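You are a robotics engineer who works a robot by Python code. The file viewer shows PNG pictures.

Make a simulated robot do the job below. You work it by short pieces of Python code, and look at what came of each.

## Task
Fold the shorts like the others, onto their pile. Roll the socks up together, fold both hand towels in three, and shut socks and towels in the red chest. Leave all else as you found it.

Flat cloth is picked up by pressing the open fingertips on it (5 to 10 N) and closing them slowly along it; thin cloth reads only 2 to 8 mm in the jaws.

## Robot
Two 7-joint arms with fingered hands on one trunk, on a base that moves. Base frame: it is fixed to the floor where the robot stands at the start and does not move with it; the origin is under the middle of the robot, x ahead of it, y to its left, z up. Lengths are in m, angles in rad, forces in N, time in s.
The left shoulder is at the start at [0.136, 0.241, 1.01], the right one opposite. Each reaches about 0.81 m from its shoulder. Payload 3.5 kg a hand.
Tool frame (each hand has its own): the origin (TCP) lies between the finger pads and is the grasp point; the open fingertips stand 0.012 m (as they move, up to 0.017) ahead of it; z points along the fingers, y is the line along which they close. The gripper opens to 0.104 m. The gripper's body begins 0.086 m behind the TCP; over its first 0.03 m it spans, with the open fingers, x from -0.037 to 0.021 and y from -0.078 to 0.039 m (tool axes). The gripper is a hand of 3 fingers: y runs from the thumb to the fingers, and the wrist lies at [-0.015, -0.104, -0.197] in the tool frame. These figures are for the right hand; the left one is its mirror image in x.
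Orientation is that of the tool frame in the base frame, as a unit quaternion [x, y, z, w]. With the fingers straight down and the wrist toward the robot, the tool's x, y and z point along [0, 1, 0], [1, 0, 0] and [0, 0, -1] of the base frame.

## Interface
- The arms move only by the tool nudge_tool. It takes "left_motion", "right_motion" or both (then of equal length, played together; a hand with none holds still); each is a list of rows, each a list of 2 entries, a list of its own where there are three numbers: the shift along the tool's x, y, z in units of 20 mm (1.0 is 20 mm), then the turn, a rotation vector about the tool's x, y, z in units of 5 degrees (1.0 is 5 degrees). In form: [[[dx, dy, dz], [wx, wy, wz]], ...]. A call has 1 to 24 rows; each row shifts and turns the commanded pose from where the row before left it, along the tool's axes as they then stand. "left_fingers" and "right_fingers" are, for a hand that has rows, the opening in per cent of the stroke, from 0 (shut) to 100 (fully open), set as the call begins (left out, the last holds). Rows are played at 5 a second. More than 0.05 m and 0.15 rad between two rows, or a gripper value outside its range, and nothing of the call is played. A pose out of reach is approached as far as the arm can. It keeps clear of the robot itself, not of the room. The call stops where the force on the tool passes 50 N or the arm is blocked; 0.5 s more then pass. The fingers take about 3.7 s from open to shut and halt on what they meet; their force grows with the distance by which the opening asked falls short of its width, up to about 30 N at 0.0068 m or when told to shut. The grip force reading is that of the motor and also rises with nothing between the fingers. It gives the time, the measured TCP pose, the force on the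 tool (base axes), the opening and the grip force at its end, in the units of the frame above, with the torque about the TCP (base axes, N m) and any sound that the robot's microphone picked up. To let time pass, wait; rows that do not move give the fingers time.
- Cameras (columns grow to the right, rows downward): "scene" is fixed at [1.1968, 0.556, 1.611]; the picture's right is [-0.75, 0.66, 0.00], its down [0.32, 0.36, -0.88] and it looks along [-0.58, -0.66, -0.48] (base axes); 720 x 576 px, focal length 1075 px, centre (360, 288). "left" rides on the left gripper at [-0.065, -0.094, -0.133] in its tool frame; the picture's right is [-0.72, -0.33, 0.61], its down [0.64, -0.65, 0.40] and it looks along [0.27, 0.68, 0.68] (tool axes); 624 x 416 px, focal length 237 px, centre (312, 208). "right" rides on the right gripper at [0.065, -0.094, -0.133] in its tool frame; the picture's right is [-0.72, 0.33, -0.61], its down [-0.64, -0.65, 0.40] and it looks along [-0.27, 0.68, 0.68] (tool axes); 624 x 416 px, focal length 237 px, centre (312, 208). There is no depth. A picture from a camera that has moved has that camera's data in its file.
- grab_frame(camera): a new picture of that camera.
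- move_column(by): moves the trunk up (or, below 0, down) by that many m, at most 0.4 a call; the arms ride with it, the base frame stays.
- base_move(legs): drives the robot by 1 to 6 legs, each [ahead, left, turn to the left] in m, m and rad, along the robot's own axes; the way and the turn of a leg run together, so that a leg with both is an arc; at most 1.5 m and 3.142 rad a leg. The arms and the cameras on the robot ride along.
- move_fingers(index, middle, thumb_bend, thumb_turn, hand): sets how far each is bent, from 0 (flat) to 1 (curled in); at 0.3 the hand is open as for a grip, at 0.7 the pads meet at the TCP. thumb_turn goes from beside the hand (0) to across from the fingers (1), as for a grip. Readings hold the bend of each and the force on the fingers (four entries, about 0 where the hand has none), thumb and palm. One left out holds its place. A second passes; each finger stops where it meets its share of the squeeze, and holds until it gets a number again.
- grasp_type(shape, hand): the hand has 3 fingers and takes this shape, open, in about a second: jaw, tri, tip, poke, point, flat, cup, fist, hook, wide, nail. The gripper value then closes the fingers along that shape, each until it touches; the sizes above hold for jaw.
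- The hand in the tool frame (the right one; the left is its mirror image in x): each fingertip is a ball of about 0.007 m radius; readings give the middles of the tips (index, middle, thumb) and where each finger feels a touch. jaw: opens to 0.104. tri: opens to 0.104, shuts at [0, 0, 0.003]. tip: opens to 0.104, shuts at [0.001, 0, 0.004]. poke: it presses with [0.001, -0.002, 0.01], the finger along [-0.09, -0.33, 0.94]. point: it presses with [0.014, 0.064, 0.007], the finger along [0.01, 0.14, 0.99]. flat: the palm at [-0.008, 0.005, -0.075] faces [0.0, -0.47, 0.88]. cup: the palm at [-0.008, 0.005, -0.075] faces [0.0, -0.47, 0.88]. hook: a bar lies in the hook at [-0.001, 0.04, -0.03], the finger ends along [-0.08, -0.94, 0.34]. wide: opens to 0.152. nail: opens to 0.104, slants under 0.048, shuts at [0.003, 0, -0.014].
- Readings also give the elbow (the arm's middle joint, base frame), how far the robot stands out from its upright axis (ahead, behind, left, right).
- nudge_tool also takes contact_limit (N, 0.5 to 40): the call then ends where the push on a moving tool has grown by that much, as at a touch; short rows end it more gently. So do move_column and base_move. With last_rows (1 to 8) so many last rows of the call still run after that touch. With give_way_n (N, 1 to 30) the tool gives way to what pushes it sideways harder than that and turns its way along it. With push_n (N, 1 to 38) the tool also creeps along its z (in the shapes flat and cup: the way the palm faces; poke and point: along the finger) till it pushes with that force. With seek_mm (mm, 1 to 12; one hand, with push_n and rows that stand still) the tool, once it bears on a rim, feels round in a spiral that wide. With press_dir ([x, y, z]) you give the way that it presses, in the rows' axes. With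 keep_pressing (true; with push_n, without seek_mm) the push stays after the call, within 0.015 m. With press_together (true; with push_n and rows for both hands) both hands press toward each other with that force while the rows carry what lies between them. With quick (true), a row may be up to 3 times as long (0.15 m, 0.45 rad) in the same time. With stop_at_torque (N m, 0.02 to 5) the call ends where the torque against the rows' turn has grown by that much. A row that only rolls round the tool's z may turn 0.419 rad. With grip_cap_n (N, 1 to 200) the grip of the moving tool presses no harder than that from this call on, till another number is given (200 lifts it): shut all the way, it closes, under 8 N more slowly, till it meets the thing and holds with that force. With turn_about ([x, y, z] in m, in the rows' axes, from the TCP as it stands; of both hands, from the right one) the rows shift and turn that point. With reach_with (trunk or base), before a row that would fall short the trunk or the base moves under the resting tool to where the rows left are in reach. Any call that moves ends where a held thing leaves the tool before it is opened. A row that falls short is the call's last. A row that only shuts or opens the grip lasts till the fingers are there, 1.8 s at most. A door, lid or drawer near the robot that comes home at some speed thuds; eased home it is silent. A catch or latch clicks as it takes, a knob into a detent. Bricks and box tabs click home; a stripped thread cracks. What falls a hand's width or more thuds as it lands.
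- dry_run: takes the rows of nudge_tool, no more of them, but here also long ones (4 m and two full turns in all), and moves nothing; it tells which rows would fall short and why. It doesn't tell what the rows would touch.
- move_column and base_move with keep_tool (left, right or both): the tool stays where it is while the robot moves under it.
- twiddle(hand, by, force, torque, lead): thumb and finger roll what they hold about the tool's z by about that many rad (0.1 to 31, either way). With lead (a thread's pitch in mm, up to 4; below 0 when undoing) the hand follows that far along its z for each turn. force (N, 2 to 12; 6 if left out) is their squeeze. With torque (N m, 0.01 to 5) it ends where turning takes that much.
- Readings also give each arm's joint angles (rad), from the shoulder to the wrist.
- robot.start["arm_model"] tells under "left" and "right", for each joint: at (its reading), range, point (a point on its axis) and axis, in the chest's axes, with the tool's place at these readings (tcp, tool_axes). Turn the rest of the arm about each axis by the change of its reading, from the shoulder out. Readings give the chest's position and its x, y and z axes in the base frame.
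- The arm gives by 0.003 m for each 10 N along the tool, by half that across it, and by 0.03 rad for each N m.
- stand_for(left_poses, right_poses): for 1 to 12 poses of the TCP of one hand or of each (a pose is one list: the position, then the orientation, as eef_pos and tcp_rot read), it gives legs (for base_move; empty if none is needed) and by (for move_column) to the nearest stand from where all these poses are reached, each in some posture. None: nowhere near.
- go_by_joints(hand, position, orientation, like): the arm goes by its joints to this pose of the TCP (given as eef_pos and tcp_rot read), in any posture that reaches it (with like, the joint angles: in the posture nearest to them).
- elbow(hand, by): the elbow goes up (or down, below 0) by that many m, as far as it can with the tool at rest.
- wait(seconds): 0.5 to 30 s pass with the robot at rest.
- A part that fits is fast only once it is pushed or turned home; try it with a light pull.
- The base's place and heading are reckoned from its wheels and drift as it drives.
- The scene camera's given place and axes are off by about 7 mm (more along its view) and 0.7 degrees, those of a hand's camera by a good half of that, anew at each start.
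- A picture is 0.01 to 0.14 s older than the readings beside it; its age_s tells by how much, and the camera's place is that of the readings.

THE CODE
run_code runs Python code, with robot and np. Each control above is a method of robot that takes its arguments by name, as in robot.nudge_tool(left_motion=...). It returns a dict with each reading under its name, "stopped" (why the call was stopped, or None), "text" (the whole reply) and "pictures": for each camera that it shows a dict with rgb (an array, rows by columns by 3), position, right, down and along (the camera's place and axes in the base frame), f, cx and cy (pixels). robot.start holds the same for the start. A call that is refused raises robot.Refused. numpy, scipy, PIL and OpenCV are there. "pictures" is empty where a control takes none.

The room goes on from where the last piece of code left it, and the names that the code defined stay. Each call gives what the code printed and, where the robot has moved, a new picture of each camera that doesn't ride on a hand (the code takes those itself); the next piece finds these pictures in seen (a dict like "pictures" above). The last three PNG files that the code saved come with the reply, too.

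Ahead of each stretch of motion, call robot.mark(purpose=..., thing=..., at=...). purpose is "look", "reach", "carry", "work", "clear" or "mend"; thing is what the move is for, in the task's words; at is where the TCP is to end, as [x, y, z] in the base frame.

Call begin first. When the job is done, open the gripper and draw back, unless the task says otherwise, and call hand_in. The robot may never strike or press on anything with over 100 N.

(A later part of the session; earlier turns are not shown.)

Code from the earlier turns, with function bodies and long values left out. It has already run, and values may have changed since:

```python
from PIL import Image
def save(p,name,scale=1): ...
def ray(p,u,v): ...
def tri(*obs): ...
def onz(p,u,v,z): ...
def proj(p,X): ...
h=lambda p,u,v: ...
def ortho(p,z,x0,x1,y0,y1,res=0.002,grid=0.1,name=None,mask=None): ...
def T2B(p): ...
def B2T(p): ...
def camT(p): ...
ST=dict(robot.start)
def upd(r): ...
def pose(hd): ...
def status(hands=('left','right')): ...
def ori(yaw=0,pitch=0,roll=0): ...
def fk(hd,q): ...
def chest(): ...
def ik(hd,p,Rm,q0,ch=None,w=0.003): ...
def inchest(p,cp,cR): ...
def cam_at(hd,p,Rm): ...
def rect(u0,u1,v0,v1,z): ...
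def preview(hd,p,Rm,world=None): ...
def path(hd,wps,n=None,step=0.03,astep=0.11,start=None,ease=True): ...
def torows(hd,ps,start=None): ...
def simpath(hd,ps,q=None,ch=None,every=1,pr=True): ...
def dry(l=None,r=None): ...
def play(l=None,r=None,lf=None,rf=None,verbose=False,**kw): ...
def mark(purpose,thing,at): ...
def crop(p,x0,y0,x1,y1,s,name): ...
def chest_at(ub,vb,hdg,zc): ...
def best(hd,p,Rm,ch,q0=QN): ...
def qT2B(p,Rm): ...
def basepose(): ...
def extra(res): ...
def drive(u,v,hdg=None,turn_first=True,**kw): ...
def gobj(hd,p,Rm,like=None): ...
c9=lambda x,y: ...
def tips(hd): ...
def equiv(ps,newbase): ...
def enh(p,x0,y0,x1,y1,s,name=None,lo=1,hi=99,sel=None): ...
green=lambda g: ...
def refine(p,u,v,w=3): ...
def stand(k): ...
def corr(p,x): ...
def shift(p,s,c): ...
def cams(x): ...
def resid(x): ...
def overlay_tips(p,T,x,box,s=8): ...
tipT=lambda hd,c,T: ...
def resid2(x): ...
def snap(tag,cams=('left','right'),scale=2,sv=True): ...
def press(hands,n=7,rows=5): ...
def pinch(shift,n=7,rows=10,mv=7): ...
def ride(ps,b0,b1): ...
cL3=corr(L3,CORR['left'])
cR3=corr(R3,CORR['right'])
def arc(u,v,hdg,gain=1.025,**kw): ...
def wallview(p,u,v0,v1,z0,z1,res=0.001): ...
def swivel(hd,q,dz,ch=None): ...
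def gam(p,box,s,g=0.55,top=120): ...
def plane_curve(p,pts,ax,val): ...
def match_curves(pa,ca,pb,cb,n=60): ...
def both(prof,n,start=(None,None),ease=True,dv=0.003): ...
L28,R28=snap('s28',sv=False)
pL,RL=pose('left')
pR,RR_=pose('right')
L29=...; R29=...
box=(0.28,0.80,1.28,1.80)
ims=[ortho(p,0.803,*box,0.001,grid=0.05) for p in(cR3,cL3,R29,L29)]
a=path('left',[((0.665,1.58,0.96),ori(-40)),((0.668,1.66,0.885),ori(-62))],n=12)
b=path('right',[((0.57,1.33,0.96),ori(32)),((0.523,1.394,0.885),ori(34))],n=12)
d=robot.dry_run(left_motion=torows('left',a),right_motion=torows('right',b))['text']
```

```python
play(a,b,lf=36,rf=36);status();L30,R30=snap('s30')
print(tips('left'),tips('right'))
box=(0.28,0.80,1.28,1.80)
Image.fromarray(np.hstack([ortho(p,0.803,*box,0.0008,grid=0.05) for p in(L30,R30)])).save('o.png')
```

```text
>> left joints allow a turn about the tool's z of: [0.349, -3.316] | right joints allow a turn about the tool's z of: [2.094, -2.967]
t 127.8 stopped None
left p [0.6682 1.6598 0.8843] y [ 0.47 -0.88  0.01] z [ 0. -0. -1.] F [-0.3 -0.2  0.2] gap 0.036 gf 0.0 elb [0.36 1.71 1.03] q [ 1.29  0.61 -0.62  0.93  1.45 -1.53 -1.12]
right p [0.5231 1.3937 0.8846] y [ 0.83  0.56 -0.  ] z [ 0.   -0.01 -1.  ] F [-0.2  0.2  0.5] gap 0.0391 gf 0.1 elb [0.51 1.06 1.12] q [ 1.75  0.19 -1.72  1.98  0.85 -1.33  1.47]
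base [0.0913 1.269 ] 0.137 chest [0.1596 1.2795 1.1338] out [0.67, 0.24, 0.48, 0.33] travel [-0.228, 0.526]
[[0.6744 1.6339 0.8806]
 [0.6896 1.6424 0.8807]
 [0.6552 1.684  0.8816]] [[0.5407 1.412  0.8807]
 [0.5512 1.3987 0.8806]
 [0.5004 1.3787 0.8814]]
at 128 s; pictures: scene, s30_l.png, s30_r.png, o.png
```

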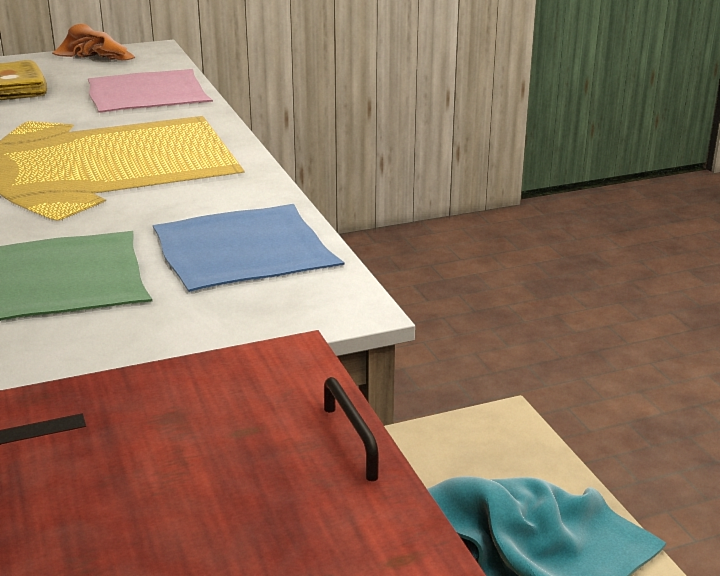

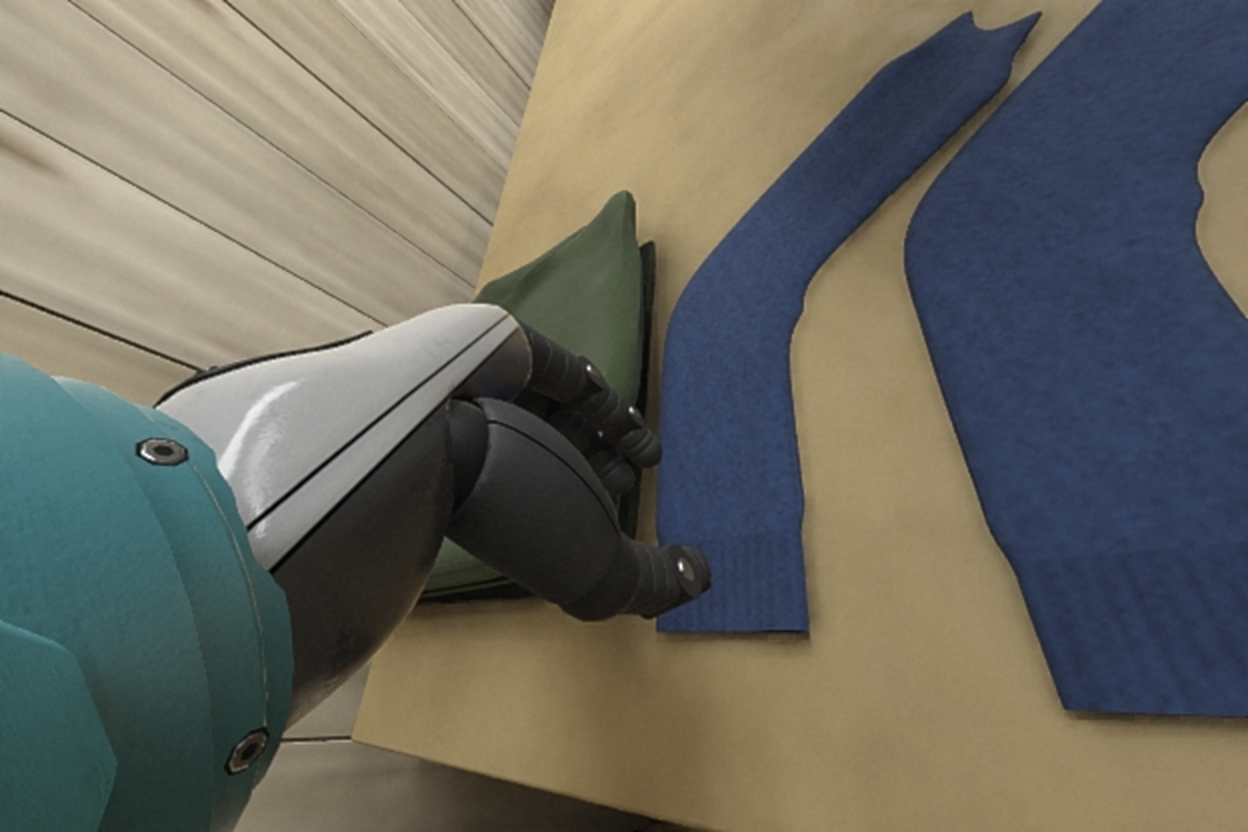

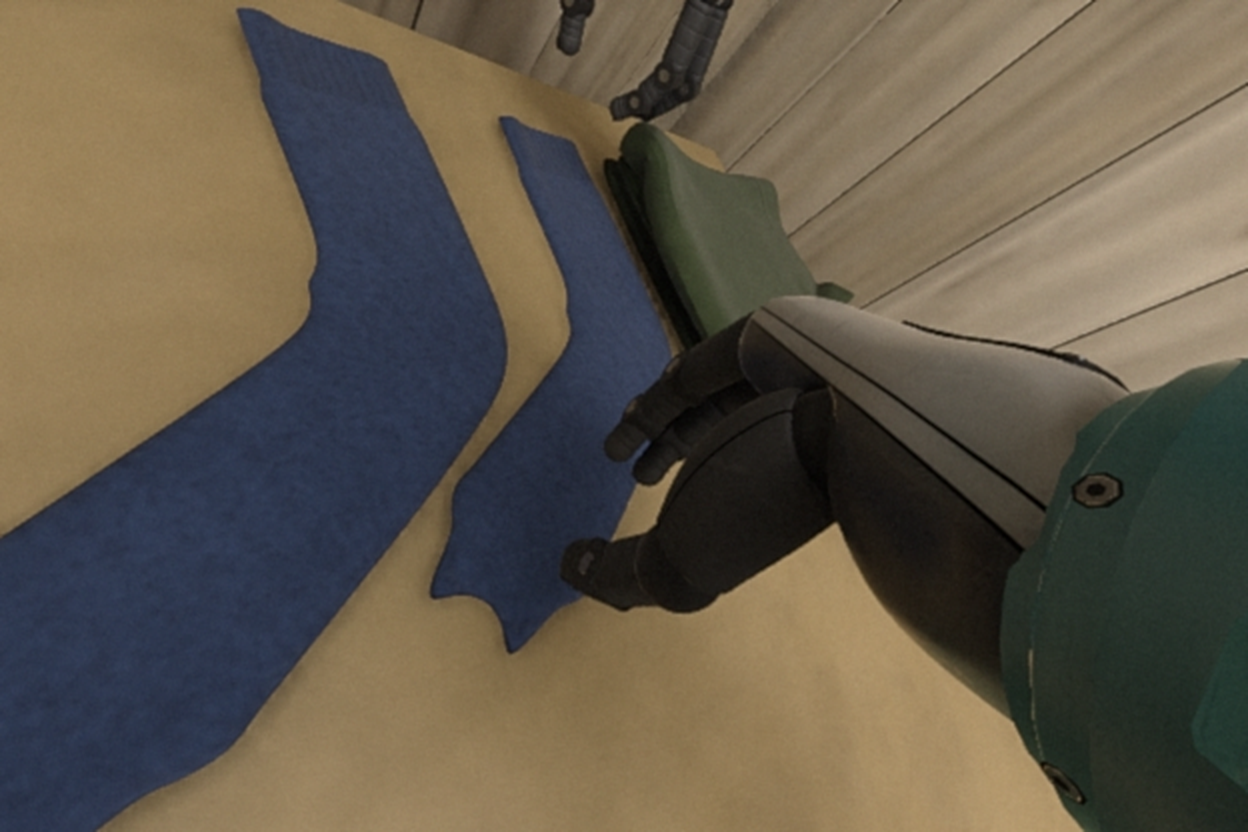

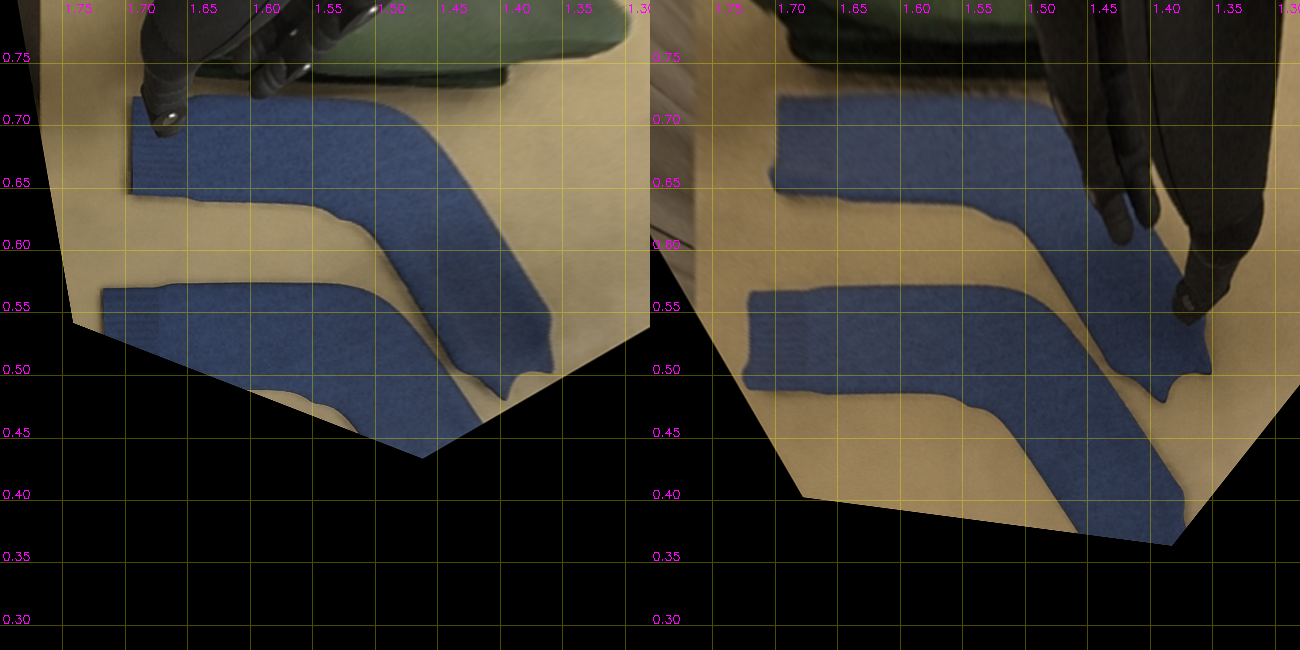

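```python
a=path('left',[((0.671,1.660,0.821),ori(-62))],n=5);b=path('right',[((0.533,1.401,0.821),ori(34))],n=5)
play(a,b);press(('left','right'),6,4);status()
mark('work','socks',pose('left')[0])
pinch({'left':0.015,'right':0.016},6,rows=9,mv=6);status();print(ST['left_fingertips'],ST['right_fingertips'])
L31,R31=snap('s31')
```

```text
>> left joints allow a turn about the tool's z of: [0.175, -3.142] | right joints allow a turn about the tool's z of: [1.745, -0.873]
>> left joints allow a turn about the tool's z of: [0.175, -3.142] | right joints allow a turn about the tool's z of: [1.745, -0.873]
t 130.5 stopped None
left p [0.6708 1.66   0.8135] y [ 0.47 -0.88 -0.  ] z [-0.  0. -1.] F [-0.2 -0.7  0.7] gap 0.0367 gf 0.1 elb [0.36 1.7  1.01] q [ 1.22  0.55 -0.63  0.79  1.42 -1.43 -1.26]
right p [0.5324 1.4014 0.8143] y [ 0.83  0.56 -0.  ] z [-0.01  0.   -1.  ] F [-0.2 -0.3  1. ] gap 0.0391 gf 0.0 elb [0.51 1.06 1.08] q [ 1.63  0.16 -1.83  1.86  0.69 -1.21  1.48]
base [0.0913 1.269 ] 0.137 chest [0.1598 1.2794 1.1336] out [0.67, 0.24, 0.47, 0.32] travel [-0.228, 0.526]
>> left joints allow a turn about the tool's z of: [0.175, -3.142] | right joints allow a turn about the tool's z of: [1.571, -0.698]
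t 132.8 stopped None
left p [0.6777 1.6464 0.8131] y [ 0.47 -0.88  0.  ] z [ 0.  0. -1.] F [-0.3 -0.2  7.4] gap 0.0 gf 29.7 elb [0.37 1.69 1.01] q [ 1.23  0.52 -0.63  0.78  1.41 -1.41 -1.24]
right p [0.5457 1.411  0.8141] y [ 0.82  0.57 -0.  ] z [-0.    0.01 -1.  ] F [-0.9  0.   6.1] gap 0.0 gf 29.9 elb [0.51 1.07 1.08] q [ 1.62  0.14 -1.82  1.79  0.71 -1.17  1.44]
base [0.0913 1.2691] 0.137 chest [0.1591 1.2793 1.1337] out [0.67, 0.24, 0.46, 0.31] travel [-0.228, 0.526]
[[-0.0076, 0.0048, 0.0052], [0.0098, 0.0048, 0.0046], [-0.0002, -0.0095, 0.0044]] [[0.0064, 0.0021, 0.0034], [-0.0103, 0.0015, 0.004], [-0.0005, -0.0111, 0.0035]]
at 133 s; pictures: scene, s31_l.png, s31_r.png
```

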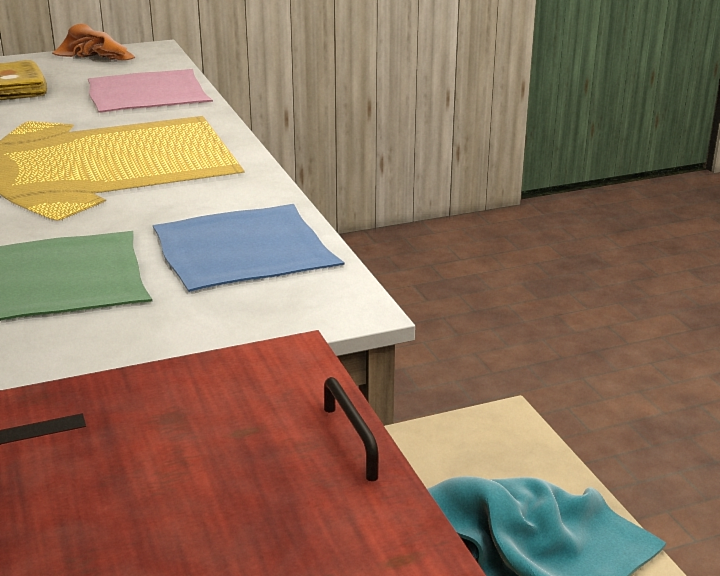

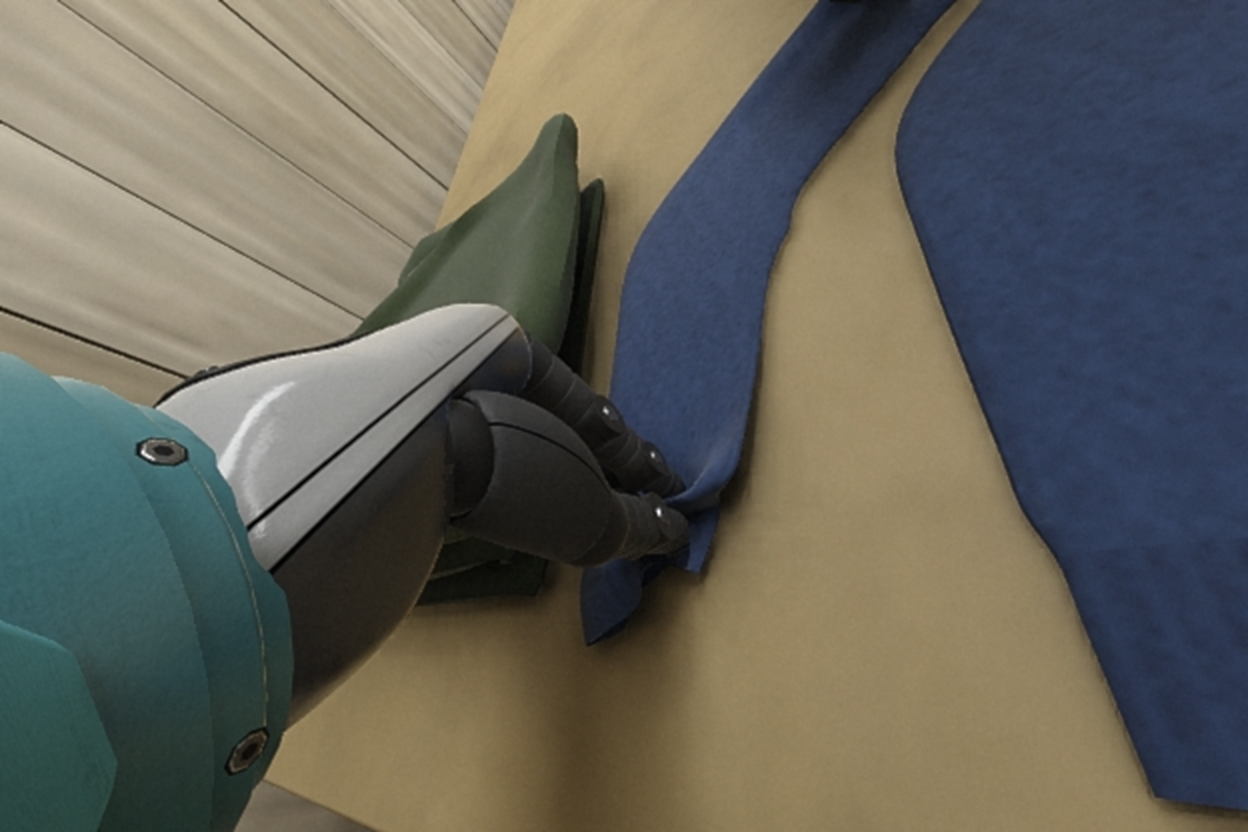

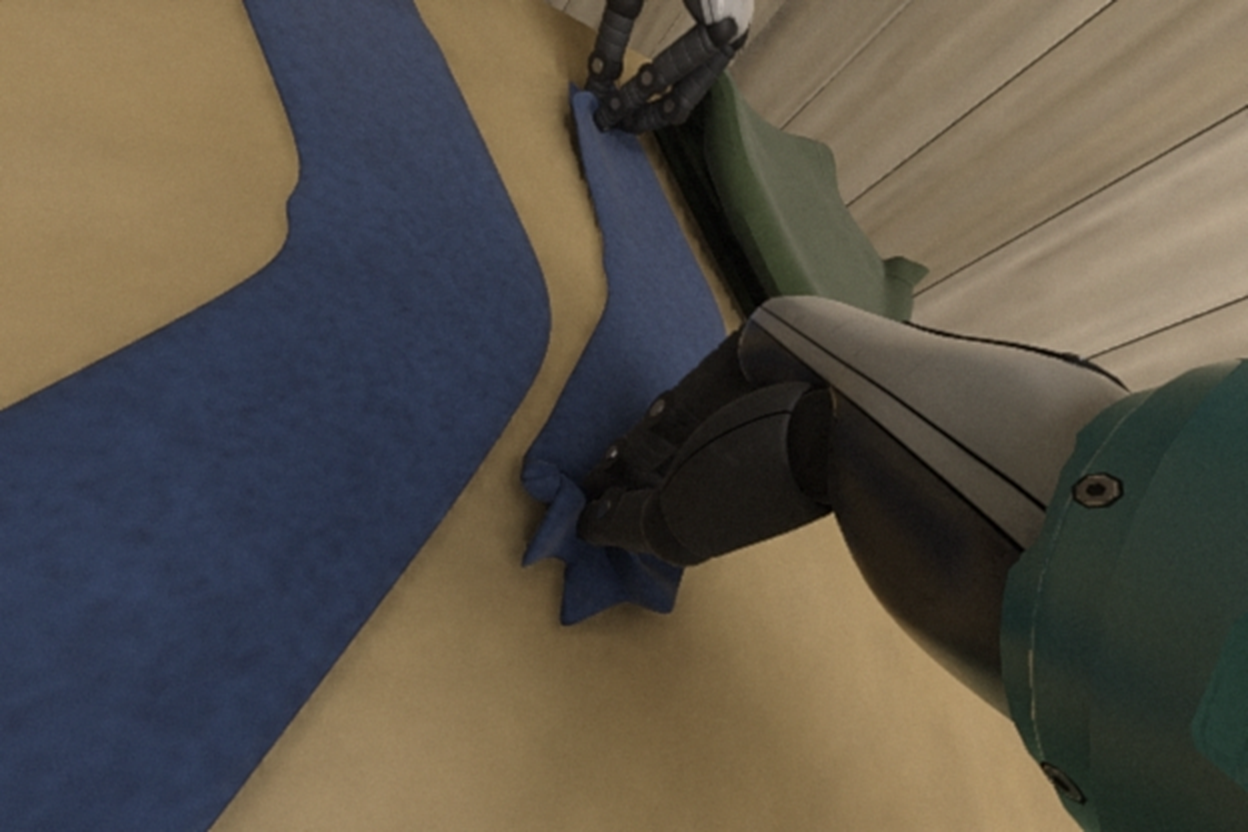

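```python
gL,_=pose('left');gR,_=pose('right');OFF=np.array([-0.152,0.023,0])
mark('carry','socks',gL+OFF)
a=path('left',[(gL+[-0.012,0.004,0.048],ori(-62))],n=4,ease=False);b=path('right',[(gR+[-0.012,0.002,0.048],ori(34))],n=4,ease=False)
play(a,b);status()
u0,v0,h0=basepose();arc(u0-0.112,v0+0.012,h0);status()
L32,R32=snap('s32')
Image.fromarray(np.hstack([ortho(p,0.804,*box,0.0008,grid=0.05) for p in(L32,R32)])).save('o.png')
```

```text
>> left joints allow a turn about the tool's z of: [0.349, -3.316] | right joints allow a turn about the tool's z of: [1.571, -2.618]
t 134.7 stopped None
left p [0.6654 1.6512 0.8581] y [ 0.47 -0.88 -0.  ] z [-0.  0. -1.] F [ 0.  -0.3 -0.2] gap 0.0 gf 29.8 elb [0.36 1.71 1.02] q [ 1.23  0.6  -0.61  0.96  1.42 -1.5  -1.12]
right p [0.5337 1.4123 0.8591] y [0.83 0.56 0.  ] z [ 0.  0. -1.] F [ 0.2  0.2 -0.1] gap 0.0 gf 29.8 elb [0.51 1.07 1.1 ] q [ 1.69  0.14 -1.74  1.87  0.79 -1.28  1.44]
base [0.0913 1.269 ] 0.137 chest [0.1599 1.2794 1.1336] out [0.66, 0.24, 0.47, 0.31] travel [-0.228, 0.526]
legs [[-0.1120421539546484, 0.027872670076669482, 0.0]]
t 136.1 stopped None
left p [0.5509 1.6631 0.8579] y [ 0.48 -0.88 -0.  ] z [-0.01  0.   -1.  ] F [-0.4  0.3  0.2] gap 0.0 gf 30.5 elb [0.24 1.72 1.02] q [ 1.23  0.6  -0.61  0.97  1.42 -1.49 -1.11]
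right p [0.4193 1.4247 0.8593] y [0.83 0.56 0.  ] z [ 0.  0. -1.] F [-0.3  0.1  0.3] gap 0.0 gf 30.3 elb [0.4  1.08 1.1 ] q [ 1.69  0.14 -1.75  1.87  0.79 -1.28  1.44]
base [-0.0241  1.2832] 0.137 chest [0.0454 1.2917 1.1337] out [0.66, 0.24, 0.47, 0.31] travel [-0.228, 0.526]
at 136 s; pictures: scene, s32_l.png, s32_r.png, o.png
```

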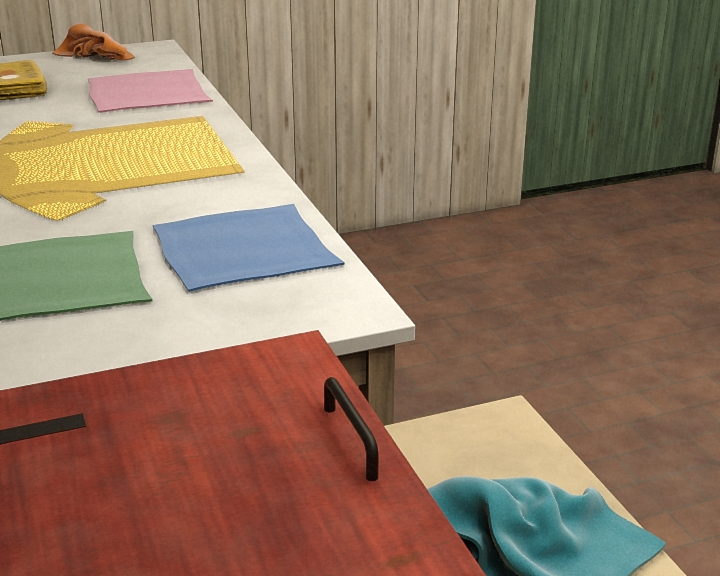

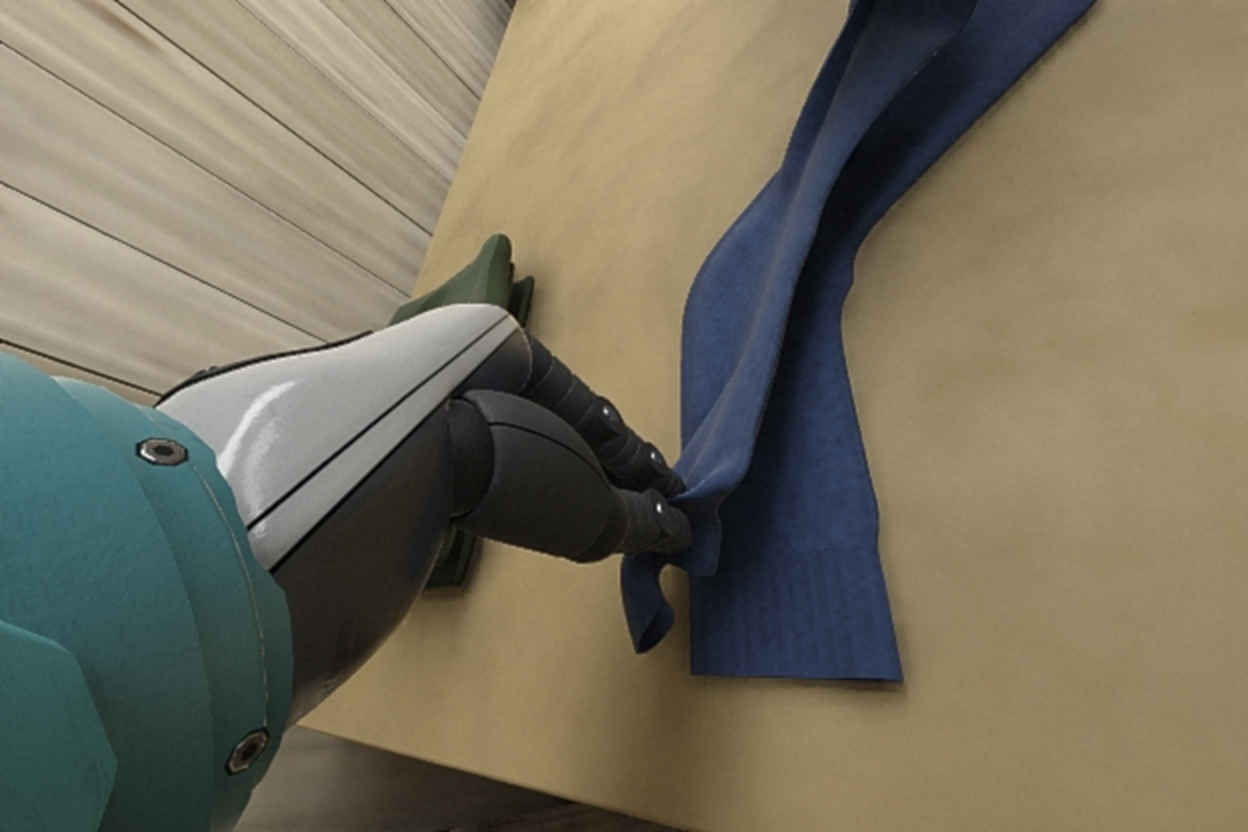

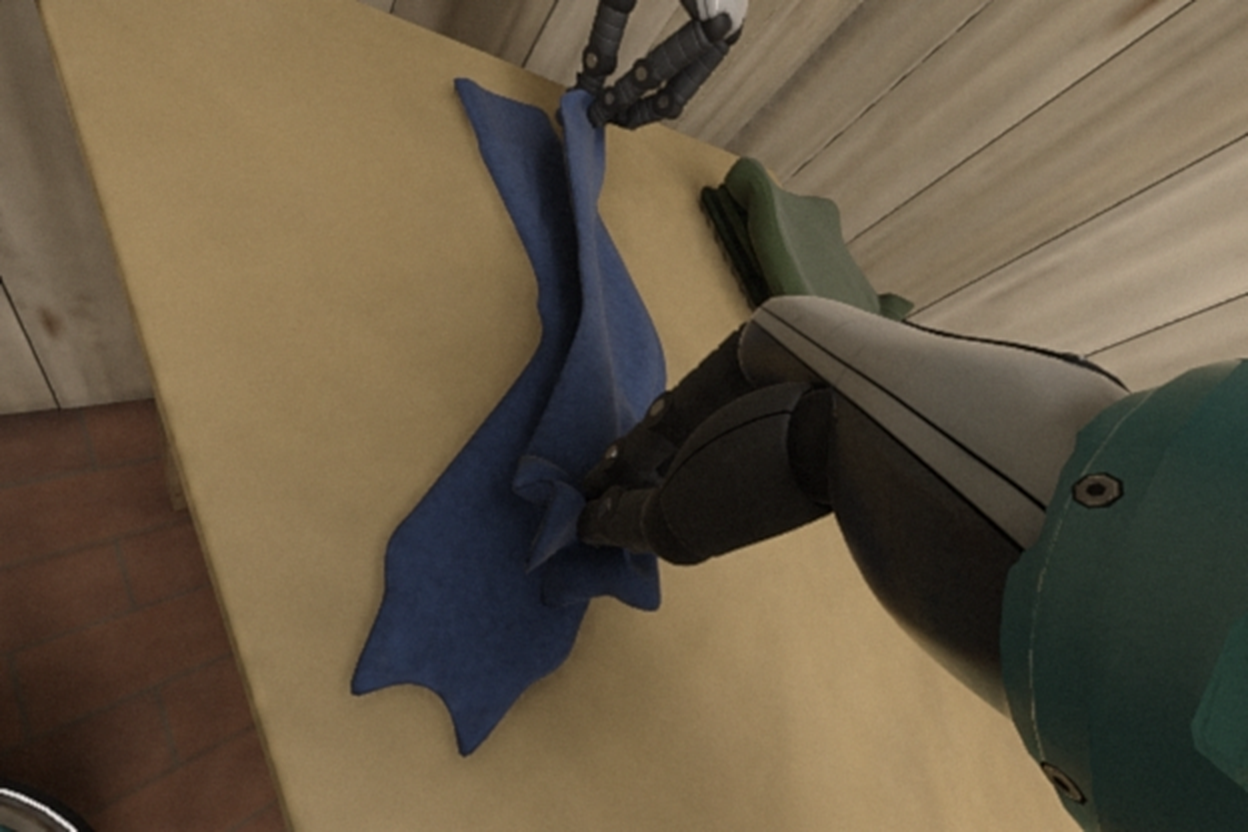

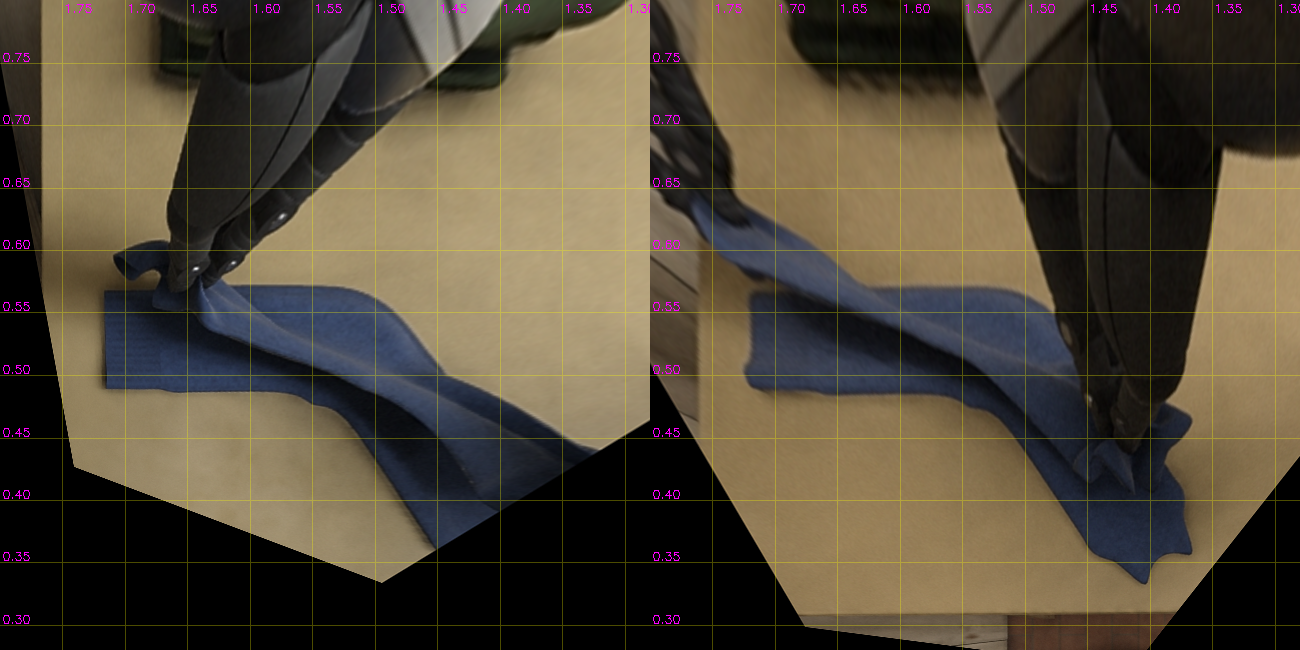

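```python
a=path('left',[(gL+OFF+[0.008,-0.002,0.025],ori(-62)),(gL+OFF+[0,0,0.007],ori(-62))],n=6);b=path('right',[(gR+OFF+[0.008,-0.002,0.025],ori(34)),(gR+OFF+[0,0,0.007],ori(34))],n=6)
play(a,b);status()
L33,R33=snap('s33',sv=False)
Image.fromarray(np.vstack([gam(L33,(0,0,624,416),2,0.8,150),gam(R33,(0,0,624,416),2,0.8,150)])).save('c1.png')
Image.fromarray(np.hstack([ortho(p,0.805,*box,0.0008,grid=0.05) for p in(L33,R33)])).save('o.png')
```

```text
>> left joints allow a turn about the tool's z of: [0.524, -3.491] | right joints allow a turn about the tool's z of: [1.571, -0.873]
t 137.9 stopped None
left p [0.5257 1.67   0.82  ] y [ 0.47 -0.88  0.  ] z [ 0.01 -0.   -1.  ] F [-0.4 -0.1  0.8] gap 0.0 gf 30.4 elb [0.21 1.73 0.99] q [ 1.08  0.66 -0.57  1.08  1.44 -1.44 -1.13]
right p [0.3933 1.4337 0.8213] y [0.83 0.56 0.  ] z [ 0.  0. -1.] F [0.4 0.1 1. ] gap 0.0 gf 30.6 elb [0.39 1.1  1.08] q [ 1.6   0.08 -1.8   1.87  0.68 -1.31  1.52]
base [-0.0247  1.2832] 0.137 chest [0.0455 1.2916 1.1336] out [0.63, 0.24, 0.49, 0.3] travel [-0.228, 0.526]
at 138 s; pictures: scene, c1.png, o.png
```

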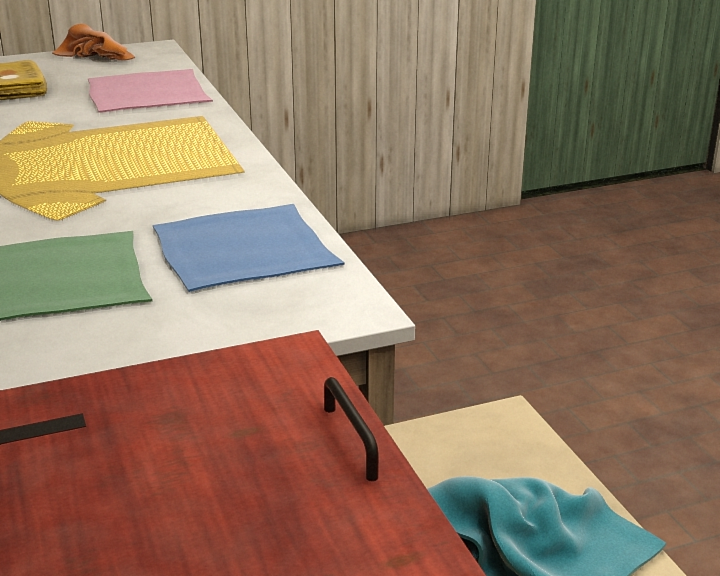

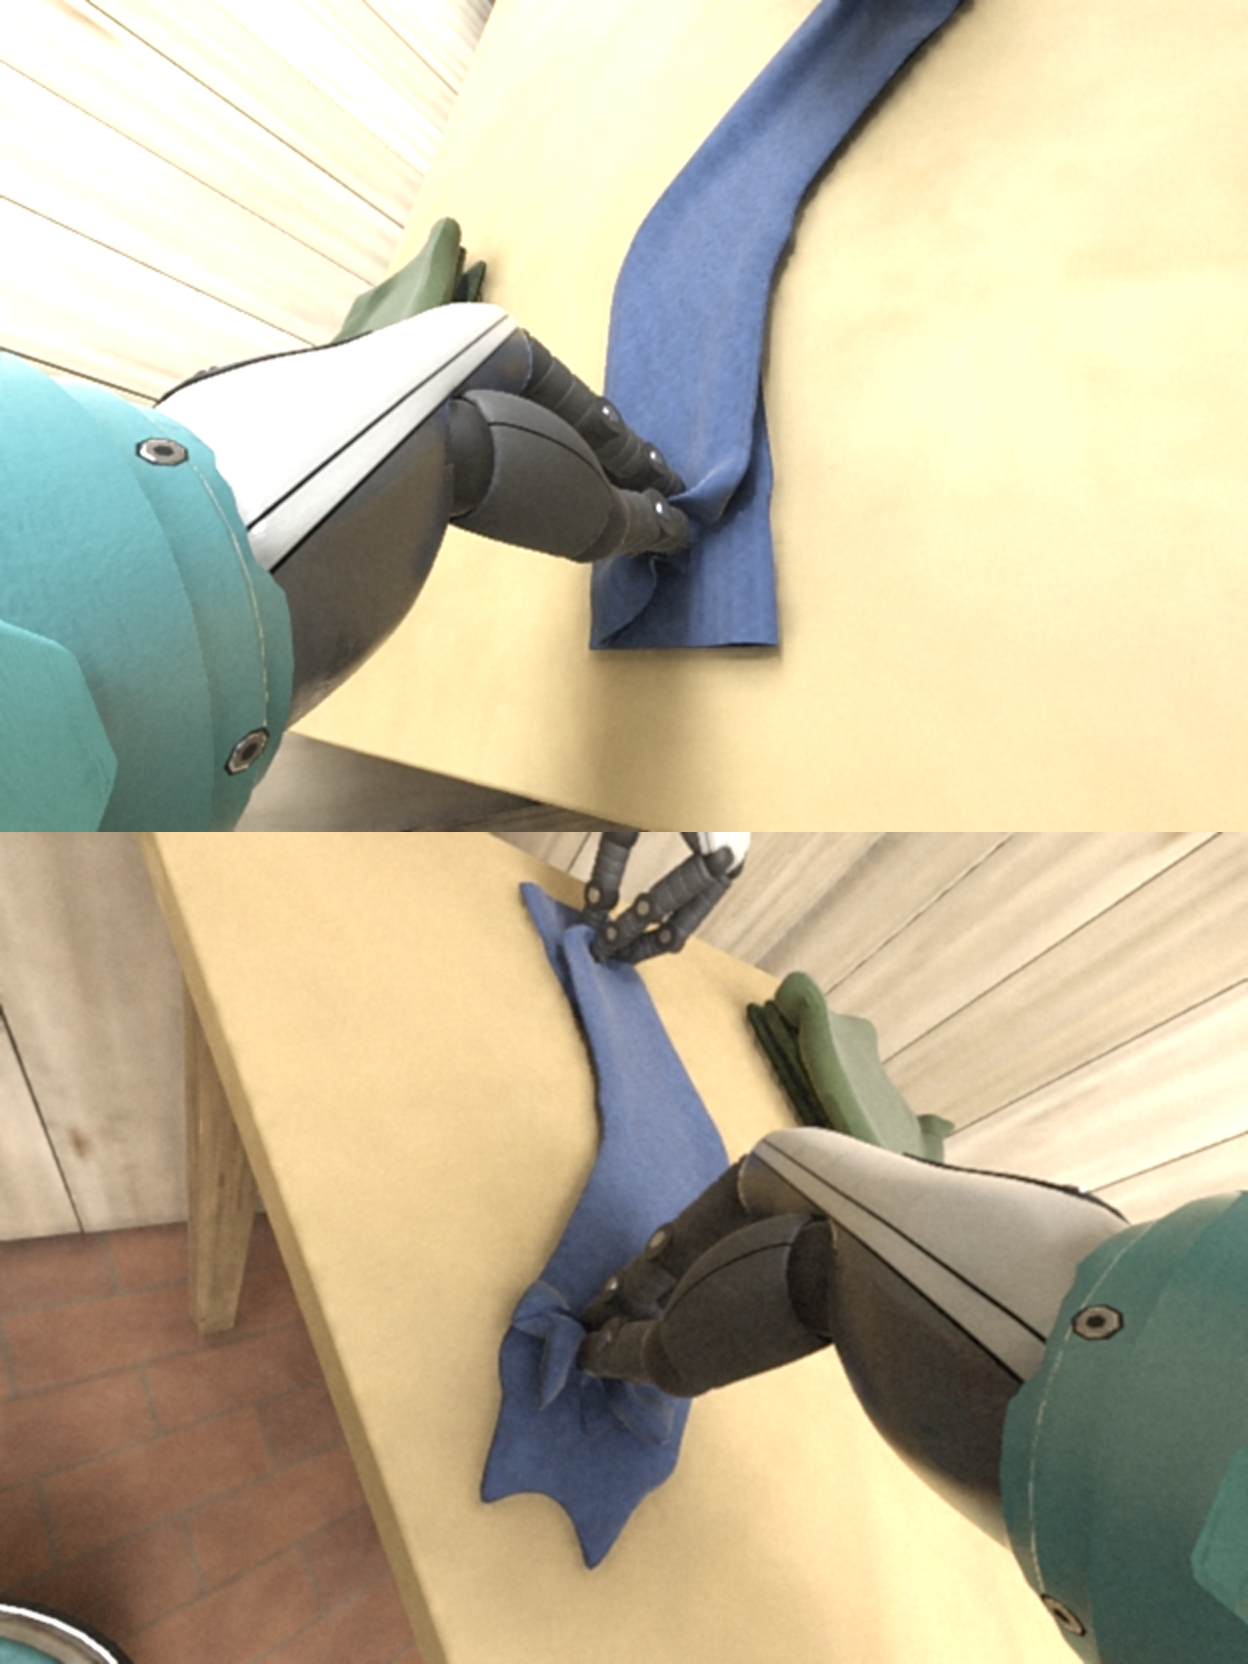

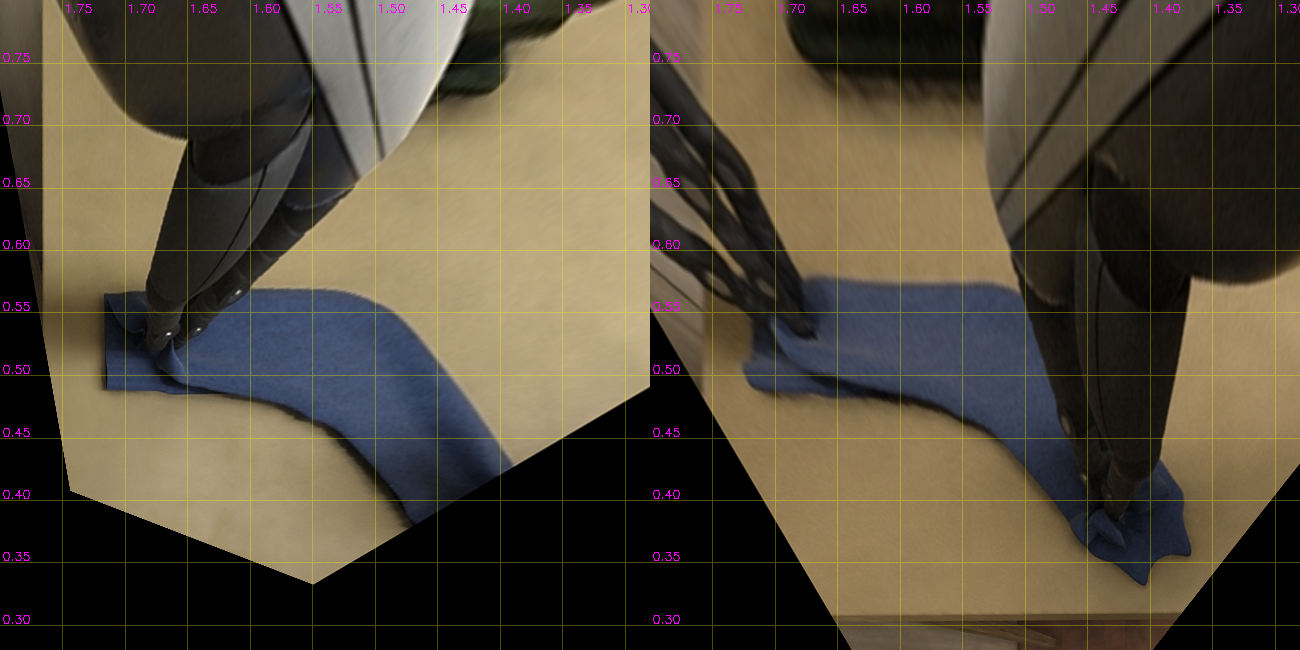

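```python
SOCK=[(.49,1.715,.805),(.57,1.715,.805),(.572,1.52,.805),(.55,1.475,.805),(.41,1.375,.805),(.357,1.367,.805),(.334,1.405,.805),(.36,1.45,.805),(.47,1.52,.805),(.485,1.56,.805)]
W2={'table':(rect(.31,1.02,-.11,1.765,.8),(200,170,110)),'sock':(SOCK,(80,80,255))}
ims=[]
for p,Rm in [((0.46,1.66,0.90),ori(-90,0)),((0.40,1.68,0.92),ori(-70,-5)),((0.38,1.70,0.95),ori(-50,-10)),((0.42,1.70,0.88),ori(-80,10))]:
    ims.append(preview('left',p,Rm,W2));print(ik('left',p,Rm,np.array(ST['left_joint angles'])),cam_at('left',p,Rm)['position'])
Image.fromarray(np.vstack([np.hstack(ims[:2]),np.hstack(ims[2:])])).save('pv.png')
```

```text
(array([ 1.1622,  0.752 , -0.5726,  1.2675,  1.6292, -1.8159, -1.3228]), np.float64(1.7696121954090176e-05), array([0.2068, 1.7535, 1.0188])) [0.3959 1.7542 1.033 ]
(array([ 0.9427,  1.0453, -0.4555,  1.713 ,  1.6784, -1.6224, -0.879 ]), np.float64(6.317690414462853e-05), array([0.1246, 1.8025, 1.0285])) [0.3116 1.7354 1.0607]
(array([ 0.9335,  1.1894, -0.4239,  1.8652,  1.6242, -1.5684, -0.4921]), np.float64(9.303866557180611e-05), array([0.095 , 1.8196, 1.0564])) [0.2861 1.7122 1.0973]
(array([ 0.8961,  0.9172, -0.376 ,  1.3269,  1.8034, -1.7015, -1.3397]), np.float64(4.107897125369366e-05), array([0.1424, 1.7833, 1.0006])) [0.3367 1.803  0.9946]
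at 138 s; pictures: pv.png
```

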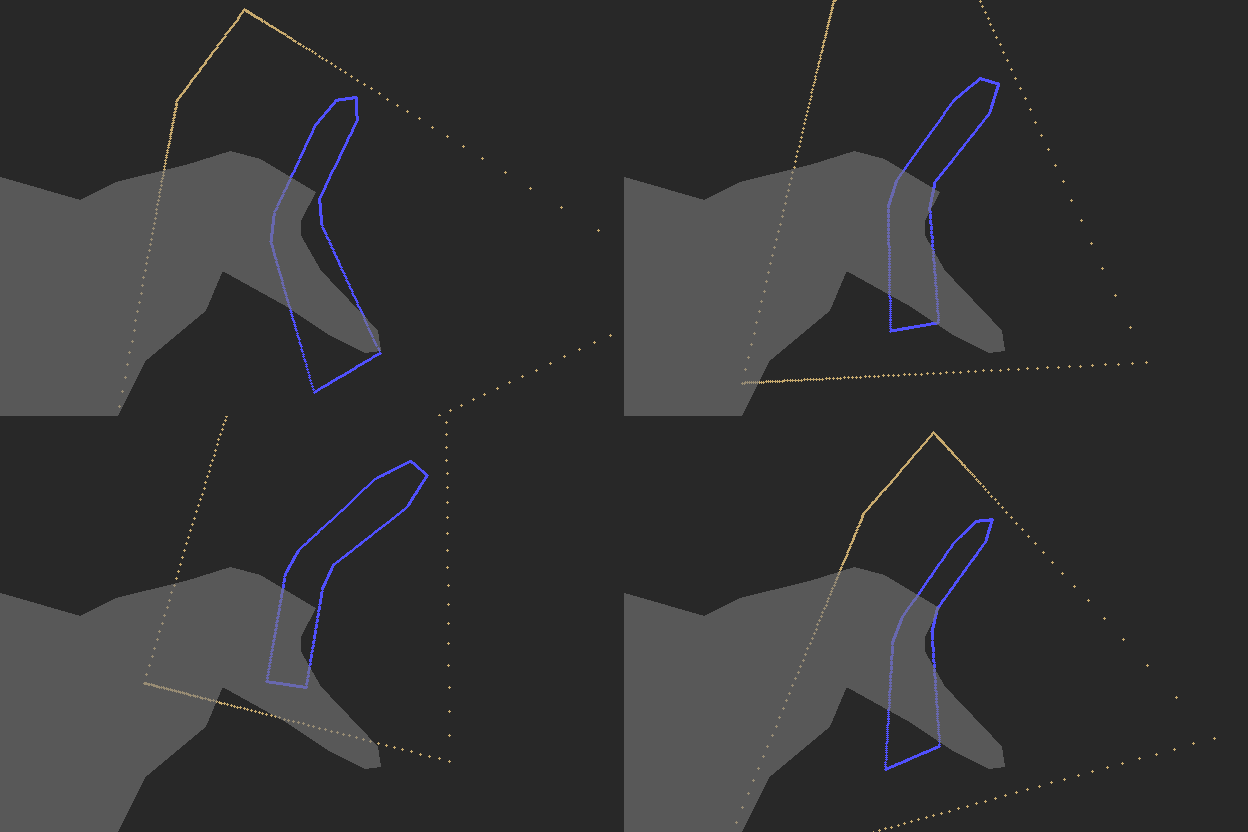

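```python
pL,RL=pose('left');pR,RR_=pose('right')
a=path('left',[(pL-0.016*RL[:,1]+[0,0,-0.001],RL)],n=6,ease=False);b=path('right',[(pR-0.016*RR_[:,1]+[0,0,-0.002],RR_)],n=6,ease=False)
a+=path('left',[(a[-1][0]+[-0.005,0,0.035],RL),((0.435,1.655,0.895),ori(-58,5))],n=7,start=a[-1])
b+=path('right',[(b[-1][0]+[-0.003,-0.002,0.045],RR_)],n=7,start=b[-1])
simpath('left',a,every=6)
d=robot.dry_run(left_motion=torows('left',a),right_motion=torows('right',b))['text'];print(d)
if d.startswith('every'):
    mark('clear','socks',a[-1][0])
    play(a,b,lf=38,rf=38);status()
    L34,R34=snap('s34',sv=False)
    def show(L,R,name='c1.png',g=0.8,top=150): Image.fromarray(np.vstack([gam(L,(0,0,624,416),2,g,top),gam(R,(0,0,624,416),2,g,top)])).save(name)
    show(L34,R34)
    Image.fromarray(np.hstack([ortho(p,0.806,*box,0.0008,grid=0.05) for p in(L34,R34)])).save('o.png')
```

```text
0 [0.524 1.672 0.82 ] [ 1.08  0.67 -0.57  1.08  1.44 -1.44 -1.14] 0.0 [0.21 1.73 0.99]
6 [0.517 1.684 0.833] [ 1.08  0.7  -0.55  1.1   1.46 -1.47 -1.13] 0.0 [0.21 1.74 1.  ]
12 [0.435 1.655 0.895] [ 0.79  0.98 -0.36  1.71  1.63 -1.4  -0.77] 0.0 [0.12 1.79 1.  ]
every row is in reach
left fingertips at the last pose, as now bent (base frame): [[0.96, 1.407, 0.89], [0.972, 1.409, 0.891], [0.964, 1.421, 0.889]]
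right fingertips at the last pose, as now bent (base frame): [[0.835, 1.22, 0.861], [0.837, 1.204, 0.861], [0.823, 1.212, 0.861]]
>> left joints allow a turn about the tool's z of: [2.443, -3.316] | right joints allow a turn about the tool's z of: [1.745, -2.967]
t 141.7 stopped None
left p [0.4363 1.6547 0.8943] y [ 0.53 -0.84  0.08] z [ 0.04 -0.07 -1.  ] F [-0.2 -0.2  0.7] gap 0.0384 gf 0.1 elb [0.12 1.79 1.  ] q [ 0.79  0.96 -0.35  1.7   1.62 -1.42 -0.77]
right p [0.377  1.423  0.8645] y [0.83 0.56 0.  ] z [ 0.  0. -1.] F [-0.1  0.1 -0.2] gap 0.0398 gf 0.1 elb [0.4  1.09 1.1 ] q [ 1.68  0.11 -1.73  1.99  0.77 -1.4   1.54]
base [-0.0247  1.2832] 0.137 chest [0.0456 1.2916 1.1338] out [0.55, 0.24, 0.56, 0.31] travel [-0.228, 0.526]
at 142 s; pictures: scene, c1.png, o.png
```

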